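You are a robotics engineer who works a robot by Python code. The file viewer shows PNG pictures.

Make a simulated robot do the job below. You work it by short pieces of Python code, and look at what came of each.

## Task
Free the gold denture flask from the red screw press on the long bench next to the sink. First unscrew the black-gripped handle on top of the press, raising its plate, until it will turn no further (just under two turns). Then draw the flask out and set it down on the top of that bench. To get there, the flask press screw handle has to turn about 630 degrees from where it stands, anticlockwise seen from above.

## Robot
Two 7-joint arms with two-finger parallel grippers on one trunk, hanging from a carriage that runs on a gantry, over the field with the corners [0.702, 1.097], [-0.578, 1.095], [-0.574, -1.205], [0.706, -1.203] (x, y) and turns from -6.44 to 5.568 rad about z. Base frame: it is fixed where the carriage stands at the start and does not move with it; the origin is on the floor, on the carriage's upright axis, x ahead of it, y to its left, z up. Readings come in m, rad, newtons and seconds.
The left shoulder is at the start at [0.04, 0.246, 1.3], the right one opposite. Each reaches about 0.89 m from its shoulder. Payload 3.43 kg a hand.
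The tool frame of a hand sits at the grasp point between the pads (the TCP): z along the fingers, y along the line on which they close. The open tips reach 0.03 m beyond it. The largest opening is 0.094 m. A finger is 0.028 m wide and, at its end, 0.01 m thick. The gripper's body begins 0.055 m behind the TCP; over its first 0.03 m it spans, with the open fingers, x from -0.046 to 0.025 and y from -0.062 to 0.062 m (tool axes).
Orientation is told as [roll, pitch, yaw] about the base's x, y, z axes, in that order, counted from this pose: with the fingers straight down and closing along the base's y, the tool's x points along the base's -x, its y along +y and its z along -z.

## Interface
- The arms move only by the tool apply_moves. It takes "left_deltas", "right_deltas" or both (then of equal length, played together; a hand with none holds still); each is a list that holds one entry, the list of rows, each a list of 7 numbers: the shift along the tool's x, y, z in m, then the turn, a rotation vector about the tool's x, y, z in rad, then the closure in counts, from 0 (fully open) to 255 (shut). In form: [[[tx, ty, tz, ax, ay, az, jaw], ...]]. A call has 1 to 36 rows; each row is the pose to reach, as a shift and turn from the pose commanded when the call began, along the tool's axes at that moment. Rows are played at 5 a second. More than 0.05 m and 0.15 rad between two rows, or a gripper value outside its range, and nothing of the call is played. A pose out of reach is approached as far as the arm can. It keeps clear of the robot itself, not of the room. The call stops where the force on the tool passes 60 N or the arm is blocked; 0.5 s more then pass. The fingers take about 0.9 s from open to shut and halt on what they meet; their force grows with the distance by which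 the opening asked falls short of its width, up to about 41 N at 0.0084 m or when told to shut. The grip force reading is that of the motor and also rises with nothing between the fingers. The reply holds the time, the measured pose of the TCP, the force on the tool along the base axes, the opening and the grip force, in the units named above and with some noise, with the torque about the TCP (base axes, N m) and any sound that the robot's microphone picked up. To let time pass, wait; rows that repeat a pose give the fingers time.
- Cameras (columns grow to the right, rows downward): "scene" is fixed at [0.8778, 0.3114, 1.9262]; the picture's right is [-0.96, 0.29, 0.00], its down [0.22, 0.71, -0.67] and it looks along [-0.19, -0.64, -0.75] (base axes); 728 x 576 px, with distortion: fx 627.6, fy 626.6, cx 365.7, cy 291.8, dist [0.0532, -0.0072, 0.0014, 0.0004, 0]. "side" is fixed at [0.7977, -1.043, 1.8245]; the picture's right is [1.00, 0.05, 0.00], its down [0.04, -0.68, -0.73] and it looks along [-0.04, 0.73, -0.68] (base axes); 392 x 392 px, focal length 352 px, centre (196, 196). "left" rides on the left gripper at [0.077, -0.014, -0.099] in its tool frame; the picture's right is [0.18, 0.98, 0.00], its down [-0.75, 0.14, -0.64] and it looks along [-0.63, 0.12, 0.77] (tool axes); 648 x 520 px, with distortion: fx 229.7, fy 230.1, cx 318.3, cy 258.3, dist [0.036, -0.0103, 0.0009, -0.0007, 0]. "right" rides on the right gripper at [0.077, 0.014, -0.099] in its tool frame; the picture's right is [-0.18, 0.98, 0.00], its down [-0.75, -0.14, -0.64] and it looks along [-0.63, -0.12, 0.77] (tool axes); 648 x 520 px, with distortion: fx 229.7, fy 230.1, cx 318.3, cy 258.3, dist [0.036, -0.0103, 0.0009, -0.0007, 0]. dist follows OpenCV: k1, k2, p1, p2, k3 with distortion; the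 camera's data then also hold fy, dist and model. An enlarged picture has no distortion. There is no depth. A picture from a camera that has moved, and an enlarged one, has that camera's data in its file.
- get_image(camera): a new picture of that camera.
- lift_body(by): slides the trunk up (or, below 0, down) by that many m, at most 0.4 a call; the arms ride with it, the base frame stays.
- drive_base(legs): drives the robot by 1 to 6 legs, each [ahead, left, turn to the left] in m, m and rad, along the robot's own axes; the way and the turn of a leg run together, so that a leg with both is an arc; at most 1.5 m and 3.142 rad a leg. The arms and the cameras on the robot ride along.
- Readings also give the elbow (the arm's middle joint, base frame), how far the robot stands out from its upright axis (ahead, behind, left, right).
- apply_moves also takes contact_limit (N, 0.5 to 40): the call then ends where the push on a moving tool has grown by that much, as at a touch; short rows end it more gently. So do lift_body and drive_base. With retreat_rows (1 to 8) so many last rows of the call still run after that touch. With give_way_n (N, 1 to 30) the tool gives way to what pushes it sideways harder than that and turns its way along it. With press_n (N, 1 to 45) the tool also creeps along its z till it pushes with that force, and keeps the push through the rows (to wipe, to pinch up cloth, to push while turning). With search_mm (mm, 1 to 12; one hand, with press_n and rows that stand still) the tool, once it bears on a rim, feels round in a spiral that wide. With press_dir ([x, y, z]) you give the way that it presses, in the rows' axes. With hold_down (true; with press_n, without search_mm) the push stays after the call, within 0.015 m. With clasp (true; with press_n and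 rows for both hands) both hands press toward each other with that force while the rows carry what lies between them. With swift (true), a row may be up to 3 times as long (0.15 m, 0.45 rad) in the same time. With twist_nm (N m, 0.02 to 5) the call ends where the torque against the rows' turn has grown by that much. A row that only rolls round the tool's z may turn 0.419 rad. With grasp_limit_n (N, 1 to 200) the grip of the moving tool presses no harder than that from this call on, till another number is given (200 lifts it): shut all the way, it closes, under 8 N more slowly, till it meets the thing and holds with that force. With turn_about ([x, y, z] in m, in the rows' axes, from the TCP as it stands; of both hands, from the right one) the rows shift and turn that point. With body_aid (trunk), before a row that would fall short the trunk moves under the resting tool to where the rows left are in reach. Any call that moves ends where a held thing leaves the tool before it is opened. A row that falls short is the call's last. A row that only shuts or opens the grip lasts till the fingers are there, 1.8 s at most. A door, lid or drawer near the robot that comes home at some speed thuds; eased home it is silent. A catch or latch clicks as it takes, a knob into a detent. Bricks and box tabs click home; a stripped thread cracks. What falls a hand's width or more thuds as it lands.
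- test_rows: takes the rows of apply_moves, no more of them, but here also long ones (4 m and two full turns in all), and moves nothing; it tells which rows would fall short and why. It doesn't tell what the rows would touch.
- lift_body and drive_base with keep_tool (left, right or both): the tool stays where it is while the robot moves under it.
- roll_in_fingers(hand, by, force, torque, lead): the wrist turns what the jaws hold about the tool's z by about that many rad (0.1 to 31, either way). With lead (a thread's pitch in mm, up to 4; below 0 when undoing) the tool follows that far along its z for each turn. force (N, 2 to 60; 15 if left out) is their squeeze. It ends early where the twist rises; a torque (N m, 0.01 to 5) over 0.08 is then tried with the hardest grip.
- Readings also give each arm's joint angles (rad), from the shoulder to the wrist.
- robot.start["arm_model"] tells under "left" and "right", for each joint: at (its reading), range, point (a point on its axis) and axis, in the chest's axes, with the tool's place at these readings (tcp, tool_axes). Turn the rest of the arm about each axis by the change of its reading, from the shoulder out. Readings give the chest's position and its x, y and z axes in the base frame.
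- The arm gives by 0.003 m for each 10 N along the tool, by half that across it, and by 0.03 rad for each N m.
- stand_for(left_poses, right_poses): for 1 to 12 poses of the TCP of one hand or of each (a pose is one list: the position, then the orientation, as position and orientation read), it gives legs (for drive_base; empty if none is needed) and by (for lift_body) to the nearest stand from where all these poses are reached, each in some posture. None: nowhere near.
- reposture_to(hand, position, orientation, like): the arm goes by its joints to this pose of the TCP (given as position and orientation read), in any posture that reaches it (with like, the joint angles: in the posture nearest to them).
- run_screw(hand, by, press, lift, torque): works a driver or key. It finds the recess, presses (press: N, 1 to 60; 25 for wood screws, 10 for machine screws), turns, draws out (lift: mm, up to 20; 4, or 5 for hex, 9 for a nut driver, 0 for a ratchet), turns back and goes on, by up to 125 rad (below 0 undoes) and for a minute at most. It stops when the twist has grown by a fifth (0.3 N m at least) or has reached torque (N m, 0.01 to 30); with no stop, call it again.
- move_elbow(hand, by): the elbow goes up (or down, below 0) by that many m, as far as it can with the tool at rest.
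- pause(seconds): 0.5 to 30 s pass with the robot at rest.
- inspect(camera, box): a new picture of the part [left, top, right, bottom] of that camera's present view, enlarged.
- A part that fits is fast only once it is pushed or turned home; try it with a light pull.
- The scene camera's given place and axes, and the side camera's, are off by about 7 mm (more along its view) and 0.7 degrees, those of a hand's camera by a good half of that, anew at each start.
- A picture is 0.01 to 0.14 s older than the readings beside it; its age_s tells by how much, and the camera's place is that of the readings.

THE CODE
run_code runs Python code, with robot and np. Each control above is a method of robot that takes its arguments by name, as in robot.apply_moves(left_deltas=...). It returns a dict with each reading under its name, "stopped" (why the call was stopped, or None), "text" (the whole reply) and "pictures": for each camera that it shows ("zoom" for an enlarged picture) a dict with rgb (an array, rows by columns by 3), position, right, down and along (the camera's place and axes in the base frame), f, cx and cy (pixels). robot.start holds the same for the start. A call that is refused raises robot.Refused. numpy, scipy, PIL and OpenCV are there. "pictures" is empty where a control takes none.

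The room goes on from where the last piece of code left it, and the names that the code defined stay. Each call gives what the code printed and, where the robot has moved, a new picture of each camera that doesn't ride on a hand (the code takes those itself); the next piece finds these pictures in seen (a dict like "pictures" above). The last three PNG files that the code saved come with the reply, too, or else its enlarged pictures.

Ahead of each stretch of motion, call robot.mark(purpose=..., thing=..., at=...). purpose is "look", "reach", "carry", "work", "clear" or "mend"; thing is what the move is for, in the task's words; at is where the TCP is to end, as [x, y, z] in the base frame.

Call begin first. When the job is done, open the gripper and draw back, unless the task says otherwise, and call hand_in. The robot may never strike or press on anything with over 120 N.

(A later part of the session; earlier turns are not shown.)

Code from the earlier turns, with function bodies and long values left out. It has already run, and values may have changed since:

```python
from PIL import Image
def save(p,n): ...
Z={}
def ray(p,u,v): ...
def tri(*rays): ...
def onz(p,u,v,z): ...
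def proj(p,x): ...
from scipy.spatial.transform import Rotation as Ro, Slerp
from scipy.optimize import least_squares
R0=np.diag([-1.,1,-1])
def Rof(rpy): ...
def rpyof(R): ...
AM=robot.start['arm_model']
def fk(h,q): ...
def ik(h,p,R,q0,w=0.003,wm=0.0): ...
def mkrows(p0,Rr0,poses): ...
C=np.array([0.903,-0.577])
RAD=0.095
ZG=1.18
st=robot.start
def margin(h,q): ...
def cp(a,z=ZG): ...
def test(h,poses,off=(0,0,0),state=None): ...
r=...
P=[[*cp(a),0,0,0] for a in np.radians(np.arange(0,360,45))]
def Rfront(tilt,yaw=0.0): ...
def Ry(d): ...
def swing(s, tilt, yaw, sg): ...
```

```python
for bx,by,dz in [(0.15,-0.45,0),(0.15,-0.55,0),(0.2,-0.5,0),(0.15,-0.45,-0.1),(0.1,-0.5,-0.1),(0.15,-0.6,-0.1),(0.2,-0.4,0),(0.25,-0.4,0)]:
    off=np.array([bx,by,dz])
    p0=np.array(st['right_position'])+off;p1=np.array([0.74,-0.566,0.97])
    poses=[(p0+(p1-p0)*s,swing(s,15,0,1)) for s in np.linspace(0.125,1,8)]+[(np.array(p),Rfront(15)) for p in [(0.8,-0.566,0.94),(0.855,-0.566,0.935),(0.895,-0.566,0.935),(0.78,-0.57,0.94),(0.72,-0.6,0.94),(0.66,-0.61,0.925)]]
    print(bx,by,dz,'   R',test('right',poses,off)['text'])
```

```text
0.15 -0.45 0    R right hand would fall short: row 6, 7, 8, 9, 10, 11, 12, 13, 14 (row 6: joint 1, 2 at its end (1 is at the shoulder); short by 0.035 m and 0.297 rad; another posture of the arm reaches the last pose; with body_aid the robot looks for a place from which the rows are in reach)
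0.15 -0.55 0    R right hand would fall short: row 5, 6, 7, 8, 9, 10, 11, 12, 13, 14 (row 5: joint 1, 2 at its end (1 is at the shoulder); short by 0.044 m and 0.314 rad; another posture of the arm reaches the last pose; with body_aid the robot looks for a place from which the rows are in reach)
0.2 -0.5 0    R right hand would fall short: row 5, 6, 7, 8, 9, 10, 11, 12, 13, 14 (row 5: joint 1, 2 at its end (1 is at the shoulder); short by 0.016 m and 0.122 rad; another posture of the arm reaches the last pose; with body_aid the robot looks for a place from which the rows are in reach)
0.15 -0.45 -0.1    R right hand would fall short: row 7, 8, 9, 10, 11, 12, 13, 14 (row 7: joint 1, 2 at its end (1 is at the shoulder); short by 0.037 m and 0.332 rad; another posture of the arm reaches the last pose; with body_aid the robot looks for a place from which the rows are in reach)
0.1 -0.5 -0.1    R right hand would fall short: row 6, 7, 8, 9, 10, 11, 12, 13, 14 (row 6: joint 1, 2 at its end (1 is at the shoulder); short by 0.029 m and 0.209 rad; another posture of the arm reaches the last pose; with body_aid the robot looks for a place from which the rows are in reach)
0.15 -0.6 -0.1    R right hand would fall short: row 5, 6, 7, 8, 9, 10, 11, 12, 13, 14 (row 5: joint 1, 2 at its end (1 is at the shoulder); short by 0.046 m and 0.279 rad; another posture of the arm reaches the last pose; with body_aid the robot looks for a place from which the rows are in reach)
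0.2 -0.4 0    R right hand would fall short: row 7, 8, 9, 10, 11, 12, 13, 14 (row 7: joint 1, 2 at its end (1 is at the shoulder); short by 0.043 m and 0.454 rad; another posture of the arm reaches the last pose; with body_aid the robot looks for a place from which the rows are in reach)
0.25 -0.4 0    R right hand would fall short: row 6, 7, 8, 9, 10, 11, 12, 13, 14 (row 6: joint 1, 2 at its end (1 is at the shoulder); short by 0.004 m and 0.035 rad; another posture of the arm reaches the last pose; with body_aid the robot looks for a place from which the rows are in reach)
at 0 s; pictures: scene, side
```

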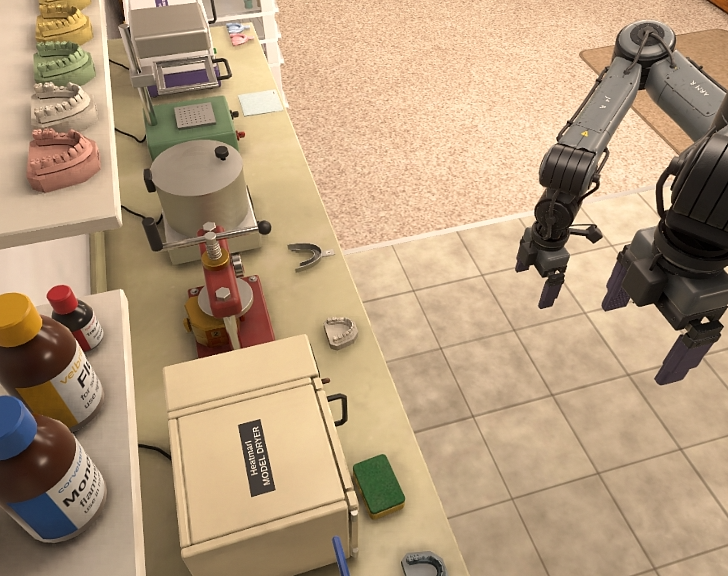

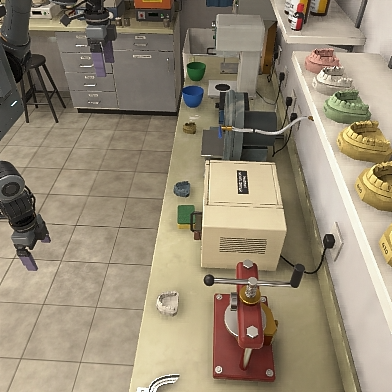

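```python
rng=np.random.default_rng(0)
def allik(h,p,R,n=25):
    rg=np.array(AM[h]['range']);S=[]
    for i in range(n):
        q,e=ik(h,p,R,rng.uniform(rg[:,0],rg[:,1]),w=1e-5,wm=0.002)
        if e<1e-3 and not any(np.abs(q-s).max()<0.2 for s in S): S.append(q)
    return S
for h,ch in [('right',(0.15,-0.45,1.3)),('right',(0.2,-0.2,1.2)),('right',(0.15,-0.6,1.2)),('left',(0.15,-0.68,1.3)),('left',(0.15,-0.8,1.15))]:
    ch=np.array(ch)
    for q in allik(h,np.array([0.78,-0.566,0.94])-ch,Rfront(15),14):
        print(h,ch,q.round(2),'m %.2f'%margin(h,q).min(),'elbow',(fk(h,q)[2][3]+ch).round(2),'j5',(fk(h,q)[2][4]+ch).round(2))
```

```text
right [ 0.15 -0.45  1.3 ] [ 0.89  0.53 -1.69  1.56  0.82 -0.9  -2.16] m 0.64 elbow [ 0.43 -0.84  1.1 ] j5 [ 0.54 -0.62  0.97]
right [ 0.15 -0.45  1.3 ] [ 0.07 -0.18 -0.23  1.61  0.3  -0.36  2.94] m 0.07 elbow [ 0.24 -0.63  0.97] j5 [ 0.52 -0.56  0.98]
right [ 0.2 -0.2  1.2] [ 1.92 -0.14  2.52  1.95  0.91 -1.26 -0.29] m 0.05 elbow [ 0.57 -0.42  1.29] j5 [ 0.59 -0.59  1.06]
right [ 0.2 -0.2  1.2] [ 0.6   1.28 -1.15  1.99  0.38 -0.62 -1.92] m 0.52 elbow [ 0.32 -0.76  1.1 ] j5 [ 0.53 -0.61  0.99]
right [ 0.2 -0.2  1.2] [ 0.32 -0.4   0.86  1.96 -0.82 -0.82  3.  ] m 0.00 elbow [ 0.36 -0.34  0.9 ] j5 [ 0.53 -0.56  0.95]
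right [ 0.2 -0.2  1.2] [-1.13  2.22  0.17  1.97  0.78 -0.79 -1.42] m 0.02 elbow [ 0.44 -0.71  1.26] j5 [ 0.55 -0.62  1.01]
right [ 0.15 -0.6   1.2 ] [ 1.3   0.24 -1.88  1.57  0.35 -1.33 -1.61] m 0.64 elbow [ 0.51 -0.9   1.1 ] j5 [ 0.58 -0.64  0.99]
right [ 0.15 -0.6   1.2 ] [ 0.34 -0.24 -0.71  1.51  0.84 -0.54  2.91] m 0.09 elbow [ 0.32 -0.75  0.9 ] j5 [ 0.52 -0.56  0.97]
left [ 0.15 -0.68  1.3 ] [ 0.07 -0.18 -0.24  1.61  0.3  -0.36  2.94] m 0.07 elbow [ 0.24 -0.5   0.97] j5 [ 0.52 -0.57  0.98]
left [ 0.15 -0.68  1.3 ] [ 0.89  0.52 -1.69  1.55  0.83 -0.9  -2.16] m 0.64 elbow [ 0.43 -0.29  1.1 ] j5 [ 0.54 -0.52  0.97]
left [ 0.15 -0.8   1.15] [ 0.17 -0.18  0.07  1.98  0.01 -0.83  2.94] m 0.06 elbow [ 0.28 -0.61  0.83] j5 [ 0.53 -0.58  0.95]
left [ 0.15 -0.8   1.15] [-1.15  2.45  0.54  1.98  0.21 -1.04 -1.02] m 0.00 elbow [ 0.45 -0.35  1.24] j5 [ 0.57 -0.51  1.03]
left [ 0.15 -0.8   1.15] [ 0.99  0.98 -1.39  1.97  0.29 -0.95 -1.91] m 0.54 elbow [ 0.37 -0.29  1.04] j5 [ 0.55 -0.51  0.98]
at 0 s; pictures: none, as the robot has not moved
```

```python
def show(r,hs=('left','right')):
    print('t',r.get('clock'),'stopped:',r['stopped'],'base',r.get('robot x, y, heading'),'chest',r.get('chest position'))
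    for h in hs:
        print(' ',h,*[f"{k}={r.get(h+'_'+k)}" for k in('position','orientation','force','moment','width','finger_force','joint angles','elbow')])
    for l in r['text'].split('\n'):
        if not l.startswith(('left_','right_','clock','chest','trunk','robot x','stands')): print('  |',l)
robot.mark(purpose='reach',thing='black-gripped handle of the screw press',at=[0.82,-0.68,1.405])
st=robot.drive_base(legs=[[0.36,-0.68,0.0]]);show(st)
r=robot.get_image(camera='left'); Z['l3']=r['pictures']['left']; save(Z['l3'],'l3.png')
```

```text
t 5.2 stopped: None base [0.3602, -0.69, -0.009] chest [0.3591, -0.6902, 1.2991]
  left position=[0.8226, -0.6954, 1.4055] orientation=[0.001, 0.0, -0.008] force=[-0.2, -0.1, 0.3] moment=[-0.02, 0.0, -0.03] width=0.0937 finger_force=0.0 joint angles=[2.768, -0.157, -2.384, 1.276, -1.052, 1.403, 2.854] elbow=[0.5447, -0.5193, 1.5981]
  right position=[0.6487, -1.1034, 0.9988] orientation=[0.0, 0.001, -0.008] force=[0.6, 0.5, -0.7] moment=[-0.01, 0.02, 0.01] width=0.094 finger_force=0.0 joint angles=[-0.197, 1.756, -0.047, 2.332, -1.267, -0.035, 2.339] elbow=[0.4342, -1.2706, 1.3547]
at 5 s; pictures: scene, side, l3.png
```

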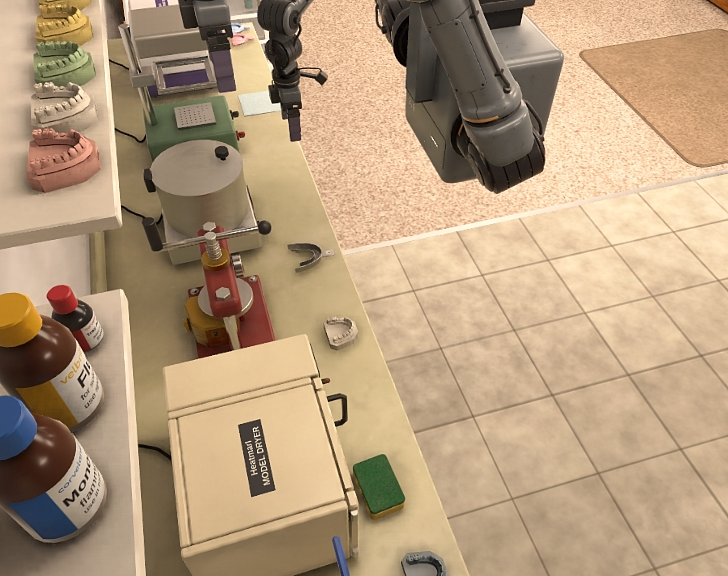

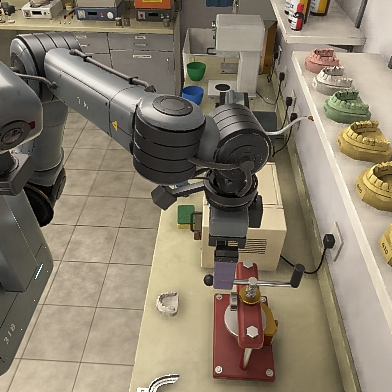

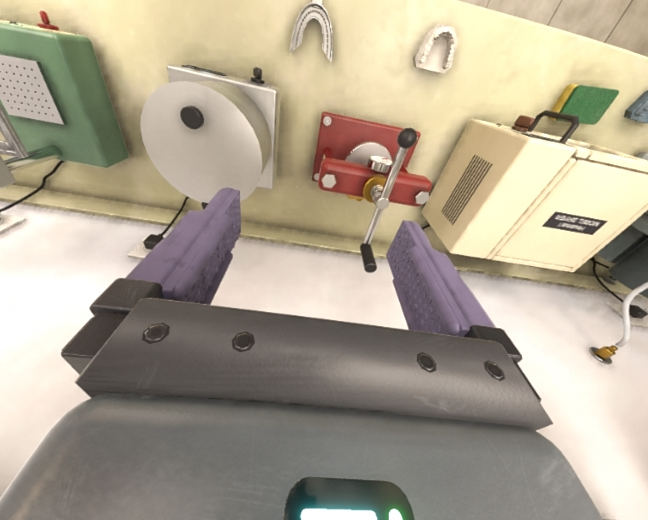

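```python
r=robot.inspect(camera='left',box=[280,100,470,280]); Z['l4']=r['pictures']['zoom']; save(Z['l4'],'l4.png')
for k,x in {'screwtop':[0.903,-0.5772,1.1372],'ball':[0.8032,-0.5766,1.1303],'griptop':[0.998,-0.5765,1.1965],'b+':[0.9032,-0.4856,1.079],'b-':[0.9029,-0.6693,1.0809]}.items(): print(k,proj(Z['l4'],x))
r=robot.get_image(camera='right'); Z['r1']=r['pictures']['right']; save(Z['r1'],'r1.png')
```

```text
screwtop [335.8269 286.3112]
ball [401.7467  98.4525]
griptop [303.4549 472.678 ]
b+ [448.9974 269.8584]
b- [179.9461 223.0392]
at 5 s; pictures: l4.png, r1.png
```

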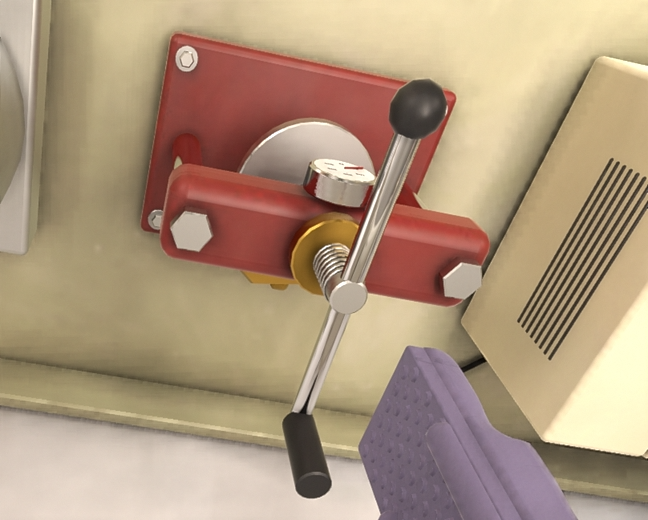

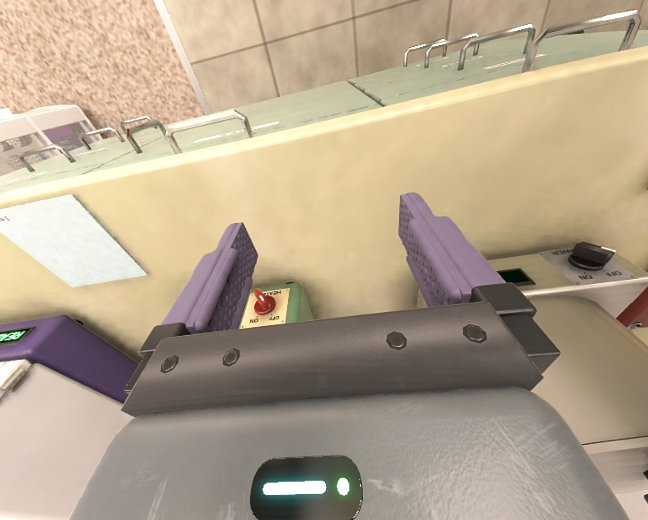

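```python
CAM=lambda k:{'s':'scene','d':'side','l':'left','r':'right'}[k[0]]
OBS={'screwtop':[('s1',346,137),('d1',189.5,86),('l1',127,348),('l4',348,297),('s8',582,253)],
'ball':[('s1',529,109),('d1',67,84),('l1',54,238),('l4',417,108)],
'griptop':[('s1',140,91),('d1',322,48),('l1',127,492),('l4',314,485),('s8',131,148)],
'b+':[('s1',388,329),('d1',176.5,37),('l1',324,309),('l4',462,281),('s5',403,62)],
'b-':[('s1',343,104),('d1',189.5,227),('l4',190,231),('s8',576,184),('d5',173,243)],
'f--':[('s1',489,279),('d1',94.5,333),('l1',208,89),('l4',186,59)],
'f-+':[('s1',293,321),('d1',237.5,342),('l4',155,219)],
'f+-':[('d1',96,129),('l1',454,127)],
'dry1':[('s3',553,421),('d3',108,146)],'dry2':[('s3',295,480),('d3',234,151),('l4',543,441)],
'shA':[('s4',318,303),('d4',121,143)],'shB':[('s4',330,494),('d4',102,99)]}
FIX=[]
names=['scene','side','left','right'];COR={n:np.zeros(6) for n in names}
def corr(p,c):
    B=np.c_[p['right'],p['down'],p['along']];B2=B@Ro.from_rotvec(c[3:]).as_matrix()
    q=dict(p);q['position']=np.array(p['position'])+B@c[:3];q['right'],q['down'],q['along']=B2.T;return q
def ZC(k): return corr(Z[k],COR[CAM(k)])
def ba(verbose=True):
    ks=list(OBS);X0=np.array([tri(*[ray(Z[k],u,v) for k,u,v in OBS[n]])[0] for n in ks])
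    def f(x):
        c={n:x[6*i:6*i+6] for i,n in enumerate(names)};X=x[24:].reshape(-1,3);res=[];cache={}
        def P(k):
            if k not in cache: cache[k]=corr(Z[k],c[CAM(k)])
            return cache[k]
        for n,xx in zip(ks,X):
            for k,u,v in OBS[n]:
                s=(0.0008 if k[0] in 'sd' else 0.0025)*(3 if n[:2] in('sh','dr') else 1)
                res+=list((proj(P(k),xx)-[u,v])/Z[k]['f']/s)
        for k,u,v,xx,s in FIX: res+=list((proj(P(k),xx)-[u,v])/Z[k]['f']/s)
        for n in names:
            a=1 if n in('scene','side') else 0.55
            res+=list(c[n][:3]/(a*np.array([0.005,0.005,0.008])))+list(c[n][3:]/(a*0.009))
        return np.array(res)
    s=least_squares(f,np.r_[np.zeros(24),X0.ravel()],x_scale=0.01)
    cov=np.linalg.inv(s.jac.T@s.jac);sd=np.sqrt(np.diag(cov))
    for i,n in enumerate(names): COR[n]=s.x[6*i:6*i+6]
    PT=dict(zip(ks,s.x[24:].reshape(-1,3)))
    if verbose:
        print('cost',s.cost,len(s.fun)-len(s.x));print(COR)
        for i,n in enumerate(ks): print(n,PT[n],sd[24+3*i:27+3*i])
    return PT
PT=ba()
```

```text
cost 9.249988483142086 48
{'scene': array([-0.    , -0.0014, -0.0088, -0.0033,  0.0005,  0.0004]), 'side': array([-0.0018, -0.0028, -0.0011,  0.0014,  0.0041, -0.009 ]), 'left': array([-0.0009, -0.0009,  0.004 ,  0.0031, -0.0018, -0.0096]), 'right': array([ 0., -0., -0.,  0.,  0.,  0.])}
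screwtop [ 0.9053 -0.5733  1.1397] [0.0032 0.003  0.0036]
ball [ 0.8053 -0.5731  1.1327] [0.0032 0.003  0.0035]
griptop [ 1.0002 -0.5725  1.1992] [0.0031 0.003  0.0035]
b+ [ 0.9058 -0.4809  1.0812] [0.0033 0.0032 0.0036]
b- [ 0.9058 -0.6653  1.0824] [0.0033 0.003  0.0039]
f-- [ 0.8415 -0.6775  0.897 ] [0.0038 0.0033 0.0044]
f-+ [ 0.9703 -0.678   0.8979] [0.0039 0.0033 0.0048]
f+- [ 0.8411 -0.4667  0.8948] [0.0039 0.0035 0.004 ]
dry1 [ 0.7805 -0.3526  1.0679] [0.0038 0.0041 0.0045]
dry2 [ 1.0233 -0.3518  1.0724] [0.0038 0.004  0.0045]
shA [ 0.9763 -0.2007  1.5205] [0.003  0.0046 0.0037]
shB [ 0.9753 -0.0978  1.5224] [0.0031 0.0047 0.0041]
at 5 s; pictures: none, as the robot has not moved
```

```python
CMD={}
def sync(h): CMD[h]=(np.array(st[h+'_position']),Rof(st[h+'_orientation']))
def go(h,poses,**kw):
    global st
    st=robot.apply_moves(**{h+'_deltas':[mkrows(*CMD[h],poses)]},**kw)
    if st['stopped']: sync(h)
    else: CMD[h]=(np.array(poses[-1][0]),poses[-1][1])
    show(st,(h,));return st
def chk(h,poses): return robot.test_rows(**{h+'_deltas':[mkrows(*CMD[h],poses)]})['text']
def curve(h,ctrl,R1,j0,j1,n):
    P=[CMD[h][0]]+[np.array(c,float) for c in ctrl];sl=Slerp([0,1],Ro.from_matrix([CMD[h][1],R1]));out=[]
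    for t in np.linspace(0,1,n+1)[1:]:
        s=min(1,0.4*t+0.6*(3*t*t-2*t**3));Q=list(P)
        while len(Q)>1: Q=[a+(b-a)*s for a,b in zip(Q,Q[1:])]
        out.append((Q[0],sl(s).as_matrix(),j0+(j1-j0)*s))
    return out
sync('left')
C=np.array([0.9053,-0.5733])
poses=curve('left',[(0.835,-0.58,1.225),(0.945,-0.565,1.21)],Ry(-25),0,50,13)
t=chk('left',poses);print(t)
print(chk('left',[poses[-1]]+[(cp(np.radians(a),1.19),Ry(-25),200) for a in range(0,631,30)]))
if 'every row' in t:
    robot.mark(purpose='reach',thing='black grip of the press handle',at=[1.0,-0.573,1.183])
    go('left',poses)
    r=robot.get_image(camera='left'); Z['l5']=r['pictures']['left']; save(Z['l5'],'l5.png')
    r=robot.inspect(camera='left',box=[120,0,520,320]); Z['l6']=r['pictures']['zoom']; save(Z['l6'],'l6.png')
```

```text
every row is in reach
every row is in reach
t 8.4 stopped: None base [0.3603, -0.6903, -0.009] chest [0.3592, -0.6905, 1.2992]
  left position=[0.9454, -0.5663, 1.2101] orientation=[-0.002, -0.002, -0.438] force=[0.3, -0.2, 0.3] moment=[-0.02, -0.01, -0.05] width=0.0763 finger_force=0.1 joint angles=[2.283, 0.136, -2.358, 1.286, -1.138, 0.855, 2.196] elbow=[0.6729, -0.426, 1.504]
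  | left joints allow a turn about the tool's z of: [5.411, -0.873]
at 8 s; pictures: scene, side, l5.png, l6.png
```

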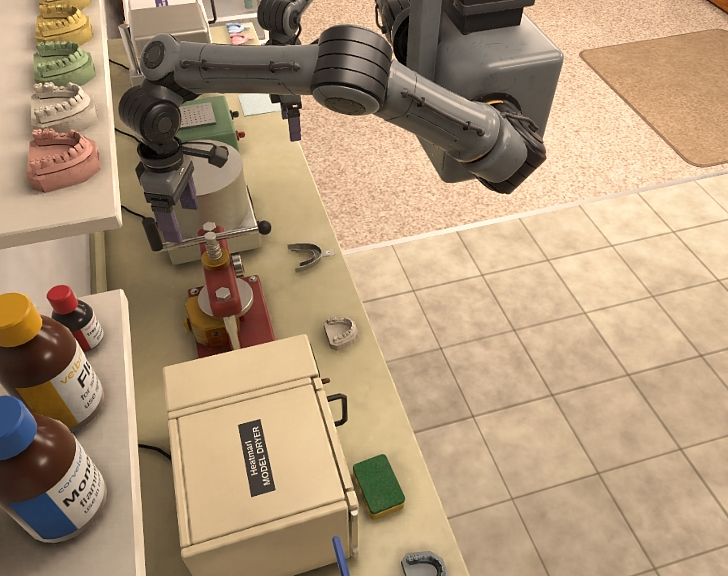

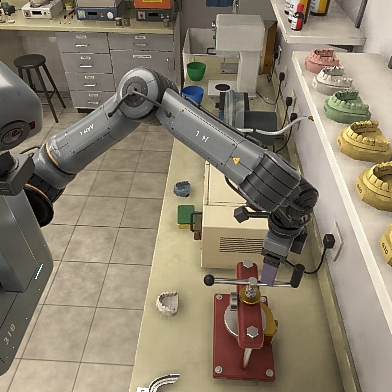

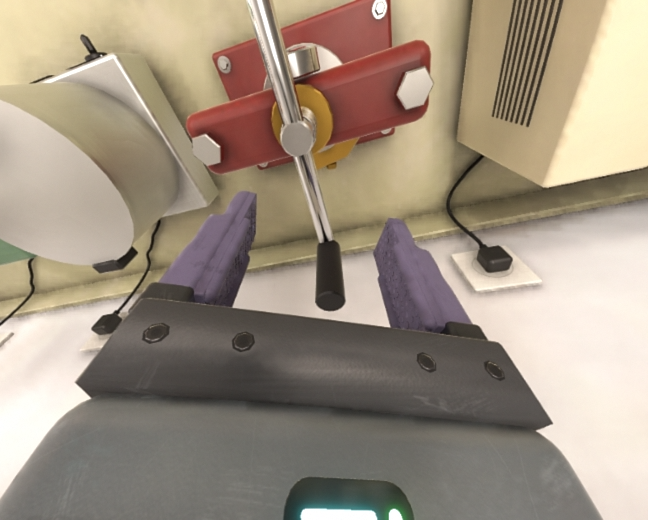

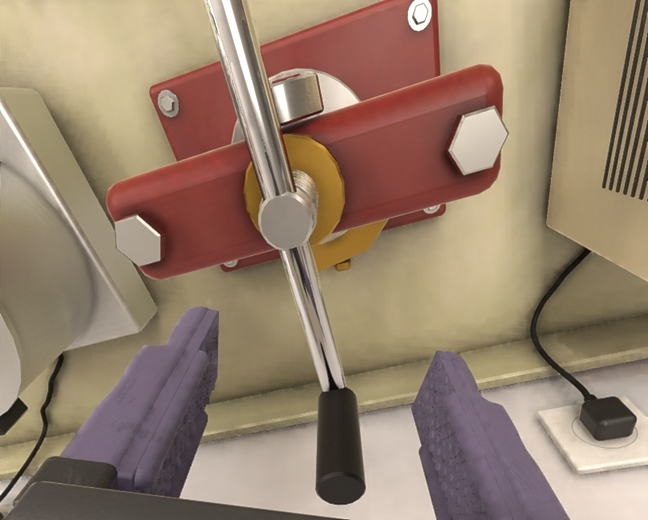

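```python
for n,(u,v) in {'screwtop':(285,221),'griptop':(341,489),'b+':(481,141),'b-':(137,240),'f--':(166,104),'f+-':(421,14),'dry2':(695,305)}.items():
    if n!='dry2':
        print(n,proj(ZC('l6'),PT[n]),(u,v));OBS[n].append(('l6',u,v))
PT=ba()
p,R=np.array(st['left_position']),Rof(st['left_orientation']);w=st['left_width']/2
r=robot.inspect(camera='scene',box=[125,170,245,265]); Z['s9']=r['pictures']['zoom']
r=robot.inspect(camera='side',box=[245,235,311,301]); Z['d9']=r['pictures']['zoom']
import cv2
def draw(k,segs,name,sc=1):
    im=cv2.resize(Z[k]['rgb'],None,fx=sc,fy=sc,interpolation=cv2.INTER_CUBIC).copy()
    for a,b in segs:
        A=(proj(ZC(k),a)+0.5)*sc-0.5;B=(proj(ZC(k),b)+0.5)*sc-0.5
        cv2.line(im,tuple(int(v*16) for v in A),tuple(int(v*16) for v in B),(0,255,0),1,cv2.LINE_AA,4)
    Image.fromarray(im).save(name)
def loop(P): return [(P[i],P[(i+1)%len(P)]) for i in range(len(P))]
segs=[]
for sg in(1,-1): segs+=loop([p+R@np.array([x,sg*y,0.03]) for x,y in[(-.014,w),(.014,w),(.014,w+.01),(-.014,w+.01)]])
draw('l6',segs,'a.png',1.5);draw('s9',segs,'b.png');draw('d9',segs,'c.png',2)
```

```text
screwtop [285.4061 226.5015] (285, 221)
griptop [341.967  491.7218] (341, 489)
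b+ [479.475  145.8632] (481, 141)
b- [136.5993 244.9877] (137, 240)
f-- [166.7804 104.4054] (166, 104)
f+- [422.8297  14.0549] (421, 14)
cost 13.66189662935594 60
{'scene': array([ 0.0007, -0.0006, -0.0094, -0.0049,  0.0007, -0.0003]), 'side': array([-0.003 , -0.005 ,  0.0009, -0.0007,  0.0052, -0.0086]), 'left': array([ 0.0014, -0.0004,  0.0058,  0.0064, -0.0023, -0.0103]), 'right': array([ 0., -0.,  0., -0., -0., -0.])}
screwtop [ 0.905  -0.5711  1.1377] [0.0016 0.0015 0.003 ]
ball [ 0.8051 -0.571   1.1309] [0.0017 0.0015 0.003 ]
griptop [ 1.0002 -0.5704  1.1974] [0.0015 0.0015 0.003 ]
b+ [ 0.9055 -0.4784  1.0794] [0.0017 0.0015 0.0031]
b- [ 0.9055 -0.663   1.0798] [0.0016 0.0015 0.0031]
f-- [ 0.8414 -0.676   0.8946] [0.0018 0.0017 0.0035]
f-+ [ 0.9703 -0.6762  0.8948] [0.0018 0.0018 0.0039]
f+- [ 0.8413 -0.4657  0.8927] [0.0019 0.0017 0.0035]
dry1 [ 0.7802 -0.3505  1.0659] [0.0026 0.0029 0.0042]
dry2 [ 1.0232 -0.3498  1.0702] [0.0023 0.0027 0.0041]
shA [ 0.9761 -0.1991  1.5192] [0.0023 0.0036 0.0035]
shB [ 0.975  -0.0965  1.521 ] [0.0024 0.0037 0.0038]
at 8 s; pictures: a.png, b.png, c.png
```

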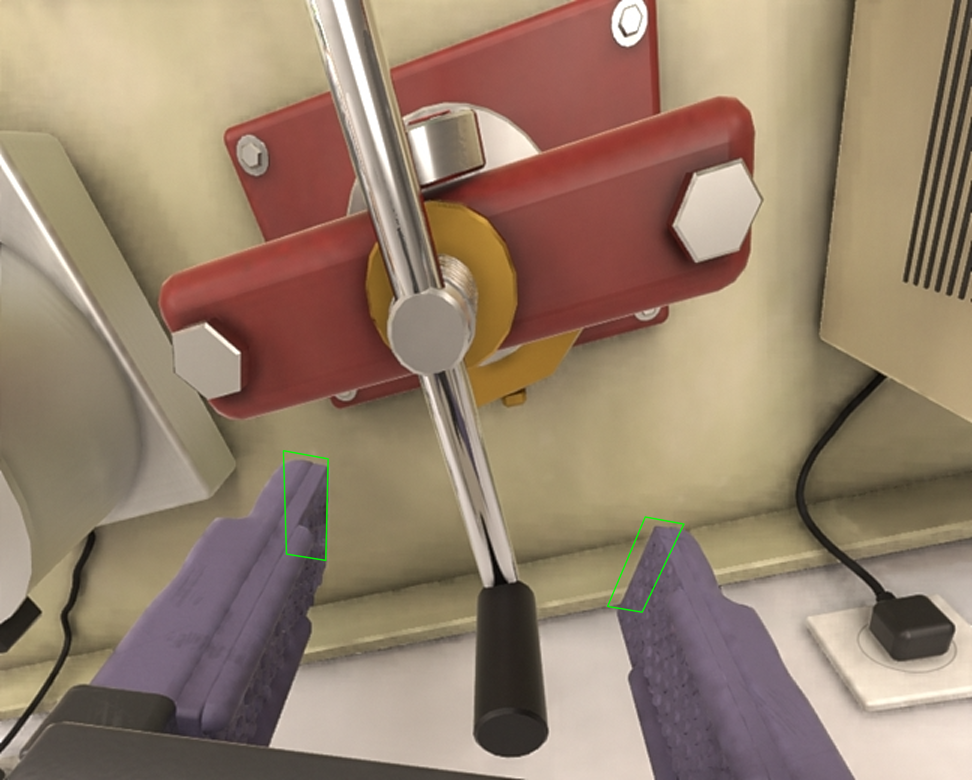

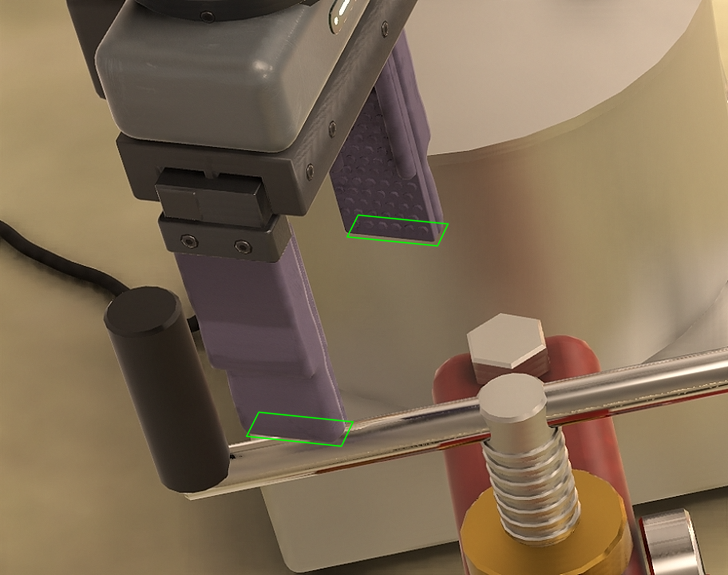

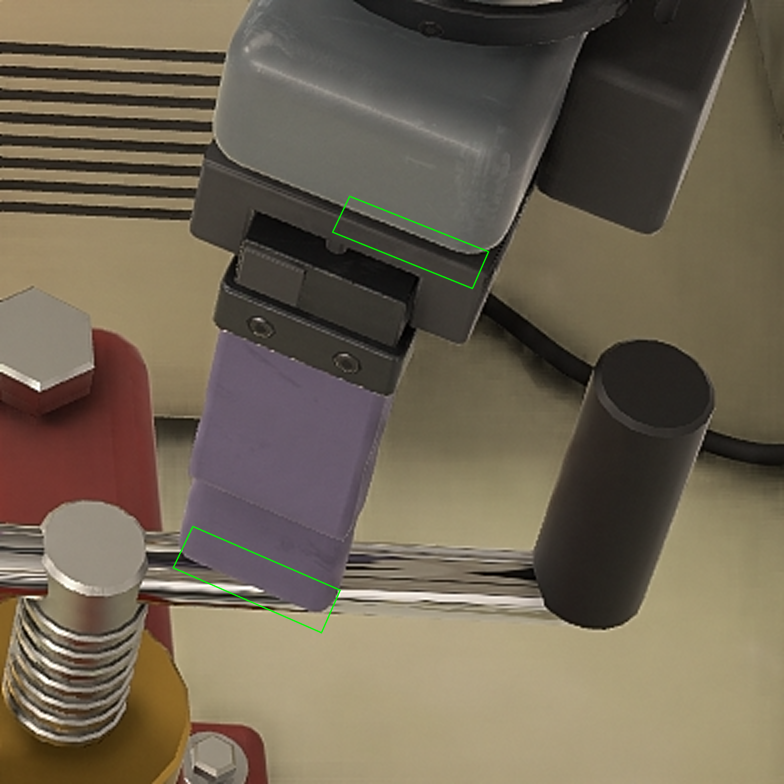

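```python
C=np.array([0.9051,-0.5712]);RAD=0.095;A0=np.radians(0.3);ZG=1.182
g=cp(A0,ZG)
poses=curve('left',[(0.975,-0.560,1.188),g],Ry(-25),50,120,6)
poses=[(p,R,50+70*max(0,(i-2)/3)) for i,(p,R,j) in enumerate(poses)]+[(g,Ry(-25),255)]
robot.mark(purpose='reach',thing='black grip of the press handle',at=g.tolist())
go('left',poses,grasp_limit_n=20)
r=robot.get_image(camera='left'); Z['l7']=r['pictures']['left']; save(Z['l7'],'l7.png')
```

```text
t 12.0 stopped: None base [0.3603, -0.6903, -0.009] chest [0.3592, -0.6905, 1.2988]
  left position=[1.0005, -0.5721, 1.1821] orientation=[0.0, 0.0, -0.439] force=[-0.8, 0.1, 0.3] moment=[0.11, -0.04, 0.03] width=0.0221 finger_force=20.1 joint angles=[2.11, -0.028, -2.461, 0.911, -1.182, 0.963, 2.021] elbow=[0.7035, -0.4783, 1.4526]
  | left joints allow a turn about the tool's z of: [5.061, -1.222]
at 12 s; pictures: scene, side, l7.png
```

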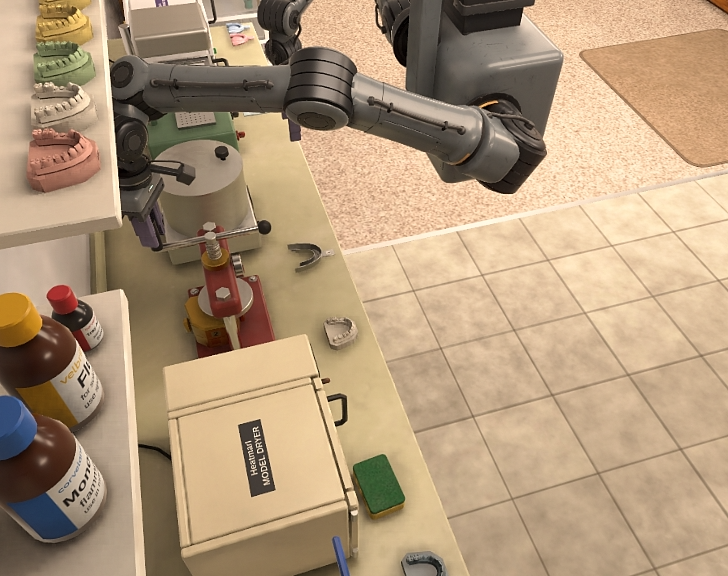

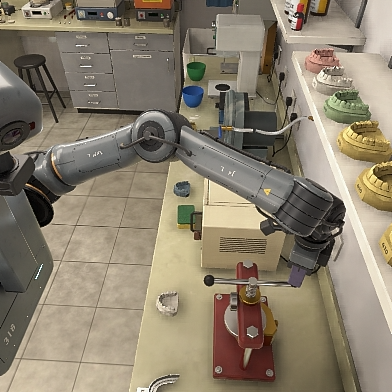

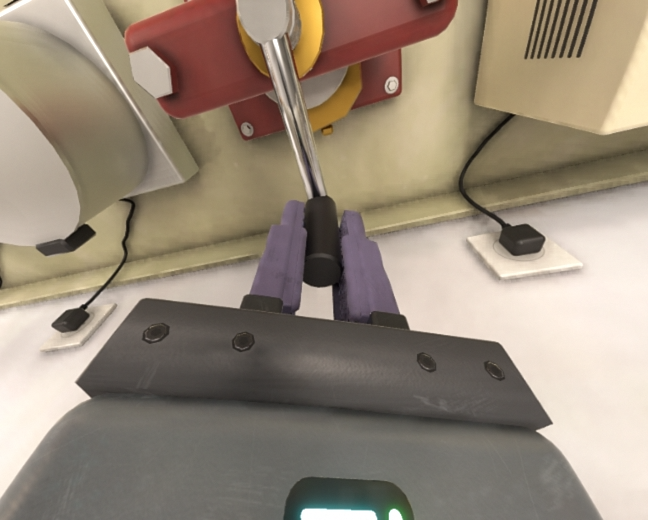

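```python
r=robot.inspect(camera='left',box=[225,10,415,162]); Z['l8']=r['pictures']['zoom']; save(Z['l8'],'l8.png')
PITCH=0.005
def crank(angs): return [(cp(A0+np.radians(a),ZG+PITCH*a/360),Ry(-25),255) for a in angs]
poses=crank([2,5,9,14,20,27,35,44,53,62,70])
robot.mark(purpose='work',thing='press screw handle, unscrewed anticlockwise',at=crank([630])[0][0].tolist())
go('left',poses)
r=robot.get_image(camera='left'); Z['l9']=r['pictures']['left']; save(Z['l9'],'l9.png')
r=robot.inspect(camera='scene',box=[130,195,300,365]); Z['s10']=r['pictures']['zoom']; save(Z['s10'],'s10.png')
```

```text
t 14.7 stopped: None base [0.3603, -0.6903, -0.008] chest [0.3594, -0.6905, 1.2992]
  left position=[0.938, -0.4826, 1.1816] orientation=[0.001, 0.002, -0.431] force=[2.8, -0.2, 0.4] moment=[-0.17, 0.06, 0.1] width=0.0221 finger_force=20.3 joint angles=[2.257, 0.347, -2.344, 1.403, -1.192, 0.71, 2.089] elbow=[0.6682, -0.3523, 1.4905]
  | left joints allow a turn about the tool's z of: [5.236, -1.047]
at 15 s; pictures: scene, side, l8.png, l9.png, s10.png
```

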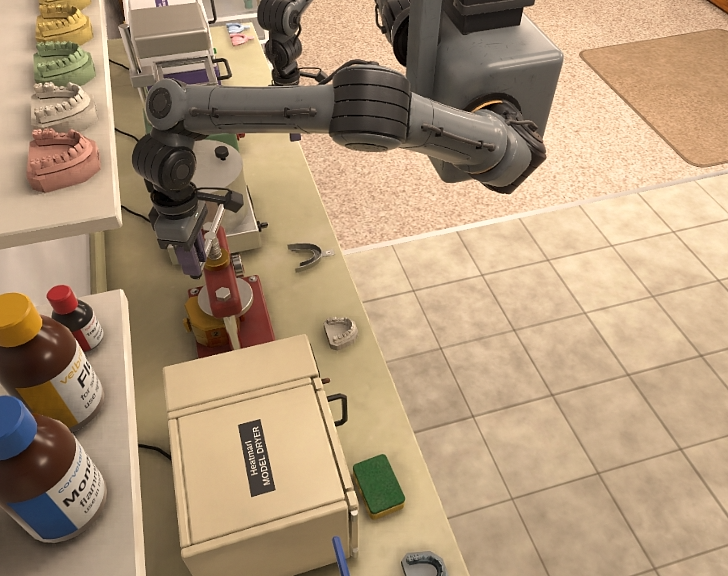

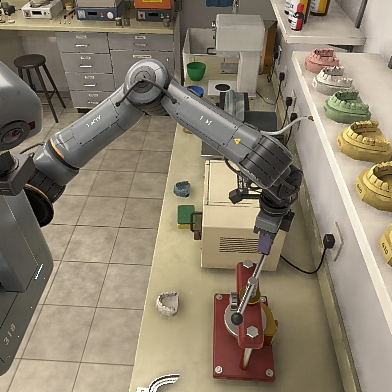

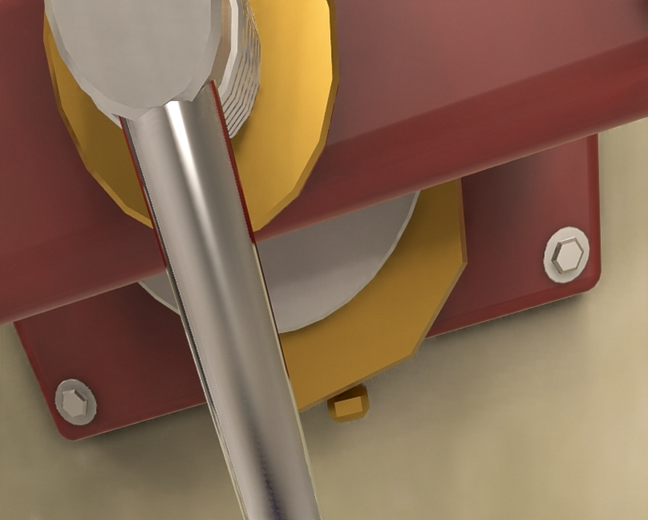

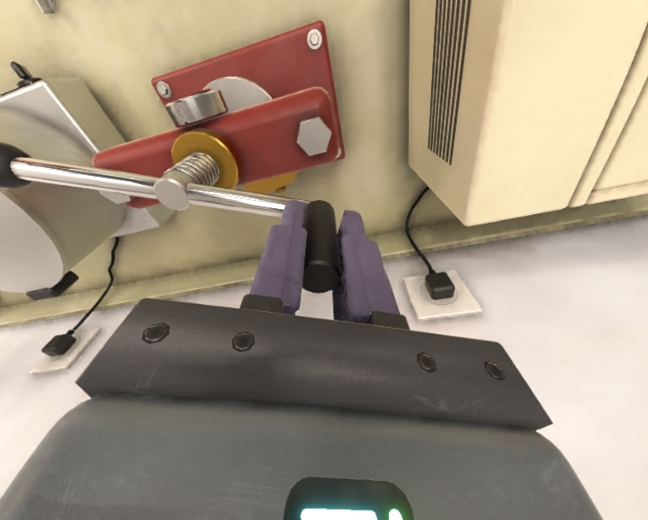

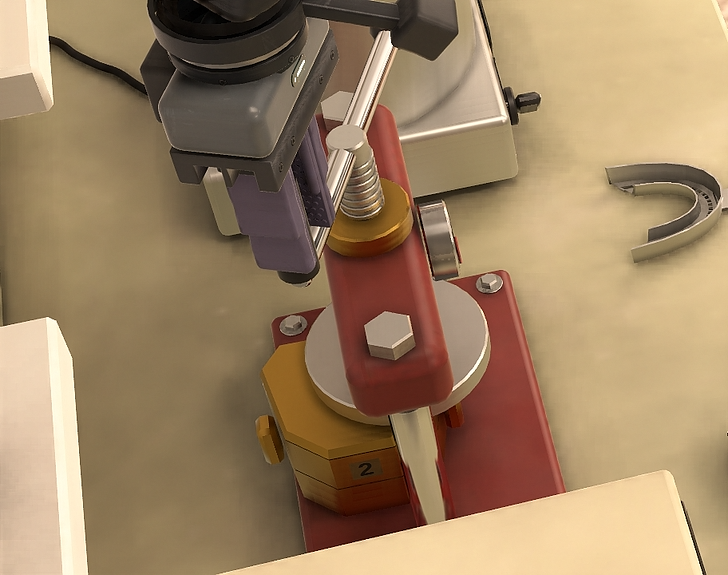

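```python
poses=crank(np.r_[76,np.linspace(87,193,10),200])
go('left',poses)
r=robot.get_image(camera='left'); Z['l10']=r['pictures']['left']; save(Z['l10'],'l10.png')
r=robot.inspect(camera='scene',box=[130,195,300,365]); Z['s11']=r['pictures']['zoom']; save(Z['s11'],'s11.png')
```

```text
t 17.5 stopped: None base [0.3603, -0.6903, -0.009] chest [0.3591, -0.6904, 1.2994]
  left position=[0.8159, -0.6032, 1.182] orientation=[0.001, 0.002, -0.43] force=[0.1, 4.8, -0.3] moment=[-0.24, 0.02, 0.25] width=0.022 finger_force=20.8 joint angles=[2.306, 0.342, -2.065, 1.845, -1.176, 0.604, 2.599] elbow=[0.6572, -0.3559, 1.512]
  | left joints allow a turn about the tool's z of: [5.76, -0.349]
at 17 s; pictures: scene, side, l10.png, s11.png
```

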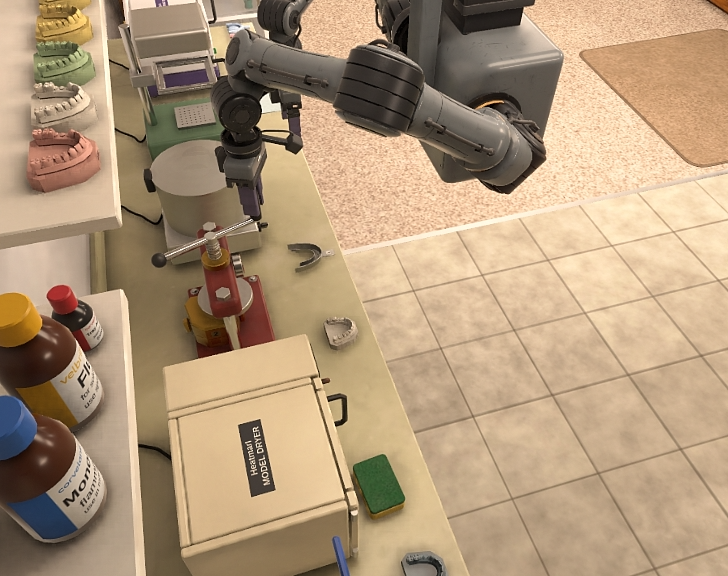

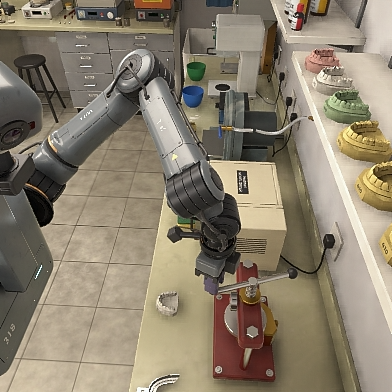

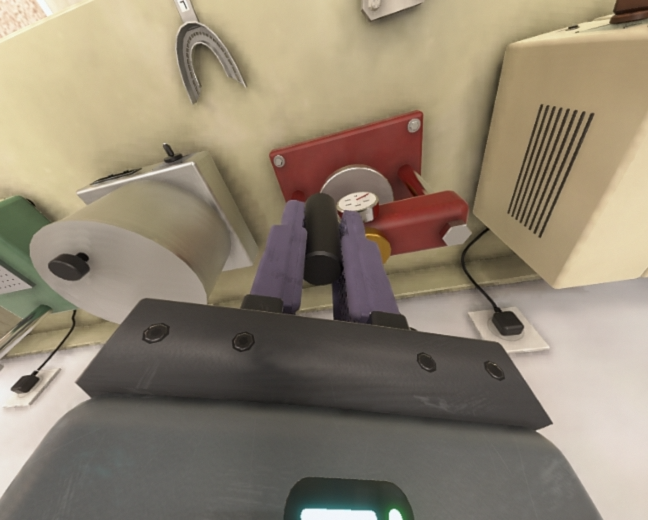

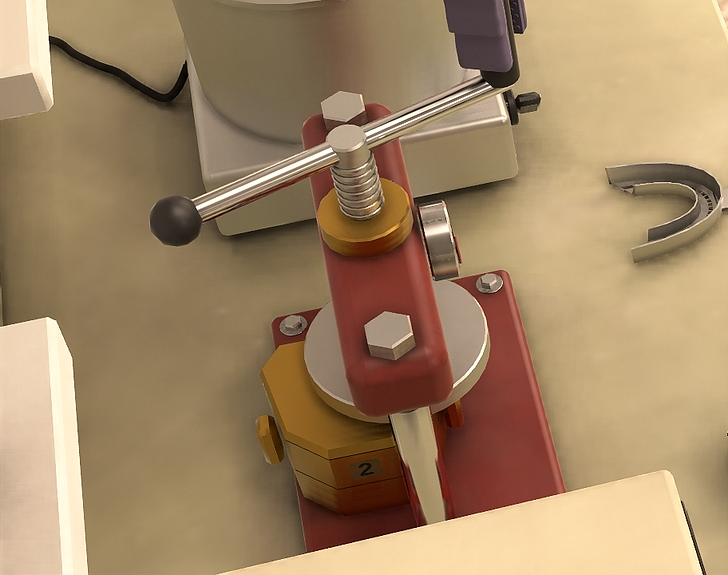

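```python
ZG=1.184
def crank(angs): return [(cp(A0+np.radians(a),ZG),Ry(-25-20*min(1,(a-200)/400)),255) for a in angs]
poses=crank(np.r_[206,np.linspace(217,593,32),600])
t=chk('left',poses);print(t)
if 'every row' in t:
    go('left',poses)
    r=robot.get_image(camera='left'); Z['l11']=r['pictures']['left']; save(Z['l11'],'l11.png')
    r=robot.inspect(camera='scene',box=[130,195,300,365]); Z['s12']=r['pictures']['zoom']; save(Z['s12'],'s12.png')
```

```text
every row is in reach
t 24.7 stopped: None base [0.3603, -0.6903, -0.009] chest [0.359, -0.6905, 1.299]
  left position=[0.8555, -0.6551, 1.1827] orientation=[-0.001, 0.0, -0.778] force=[-3.9, 0.8, 1.5] moment=[0.13, -0.02, 0.29] width=0.0213 finger_force=18.8 joint angles=[2.274, 0.147, -2.112, 1.597, -1.133, 0.684, 2.213] elbow=[0.6718, -0.4236, 1.5065]
  | left joints allow a turn about the tool's z of: [5.411, -0.873]
at 25 s; pictures: scene, side, l11.png, s12.png
```

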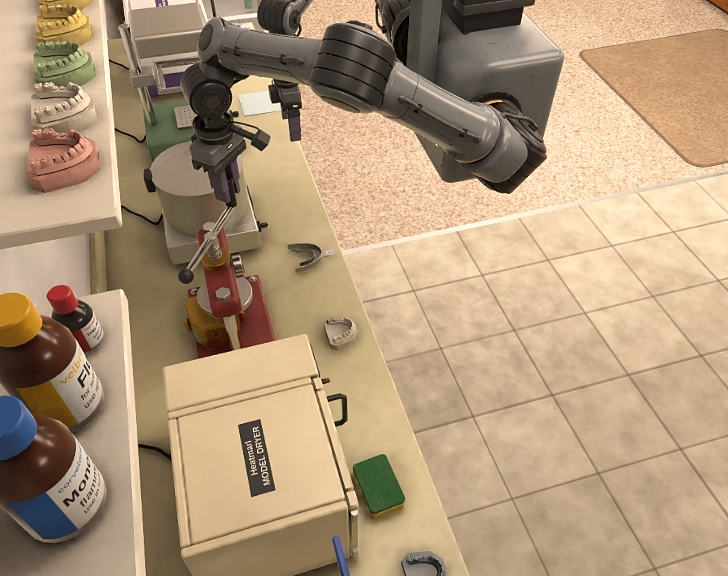

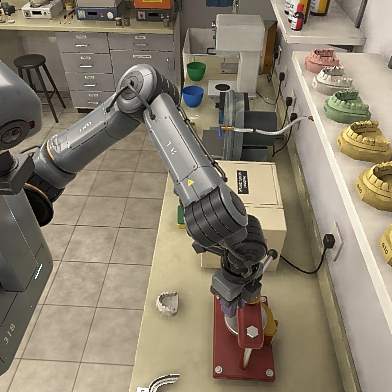

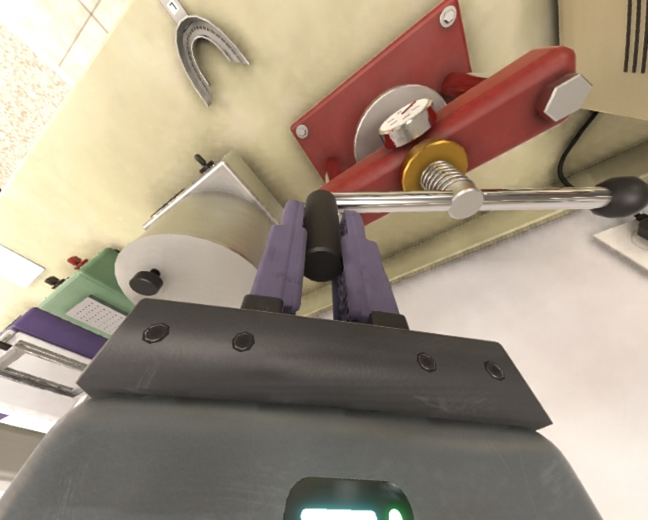

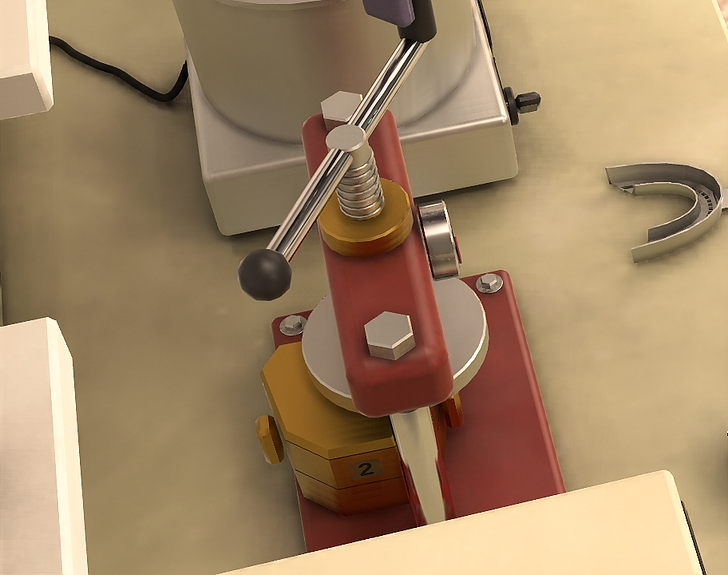

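```python
poses=crank(np.arange(603,661,3))
go('left',poses,contact_limit=10)
p=np.array(st['left_position']);print('hand angle',360+np.degrees(np.arctan2(p[1]-C[1],p[0]-C[0]))%360)
r=robot.get_image(camera='left'); Z['l12']=r['pictures']['left']; save(Z['l12'],'l12.png')
r=robot.inspect(camera='scene',box=[130,195,300,365]); Z['s13']=r['pictures']['zoom']; save(Z['s13'],'s13.png')
```

```text
t 27.7 stopped: stopped in row 13 (left hand): the force on the tool changed by as much as was asked; the commanded pose now lies on the row's line, as far along as the tool got base [0.3604, -0.6903, -0.009] chest [0.3591, -0.6907, 1.299]
  left position=[0.9073, -0.671, 1.1835] orientation=[0.001, 0.0, -0.786] force=[-1.1, -2.3, -1.7] moment=[-0.01, -0.06, -0.02] width=0.0219 finger_force=20.9 joint angles=[2.224, 0.01, -2.196, 1.323, -1.145, 0.778, 2.065] elbow=[0.6825, -0.4696, 1.4891]
  | left joints allow a turn about the tool's z of: [5.411, -1.047]
  | stopped in row 13 (left hand): the force on the tool changed by as much as was asked; the commanded pose now lies on the row's line, as far along as the tool got
hand angle 631.2628286884609
at 28 s; pictures: scene, side, l12.png, s13.png
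```

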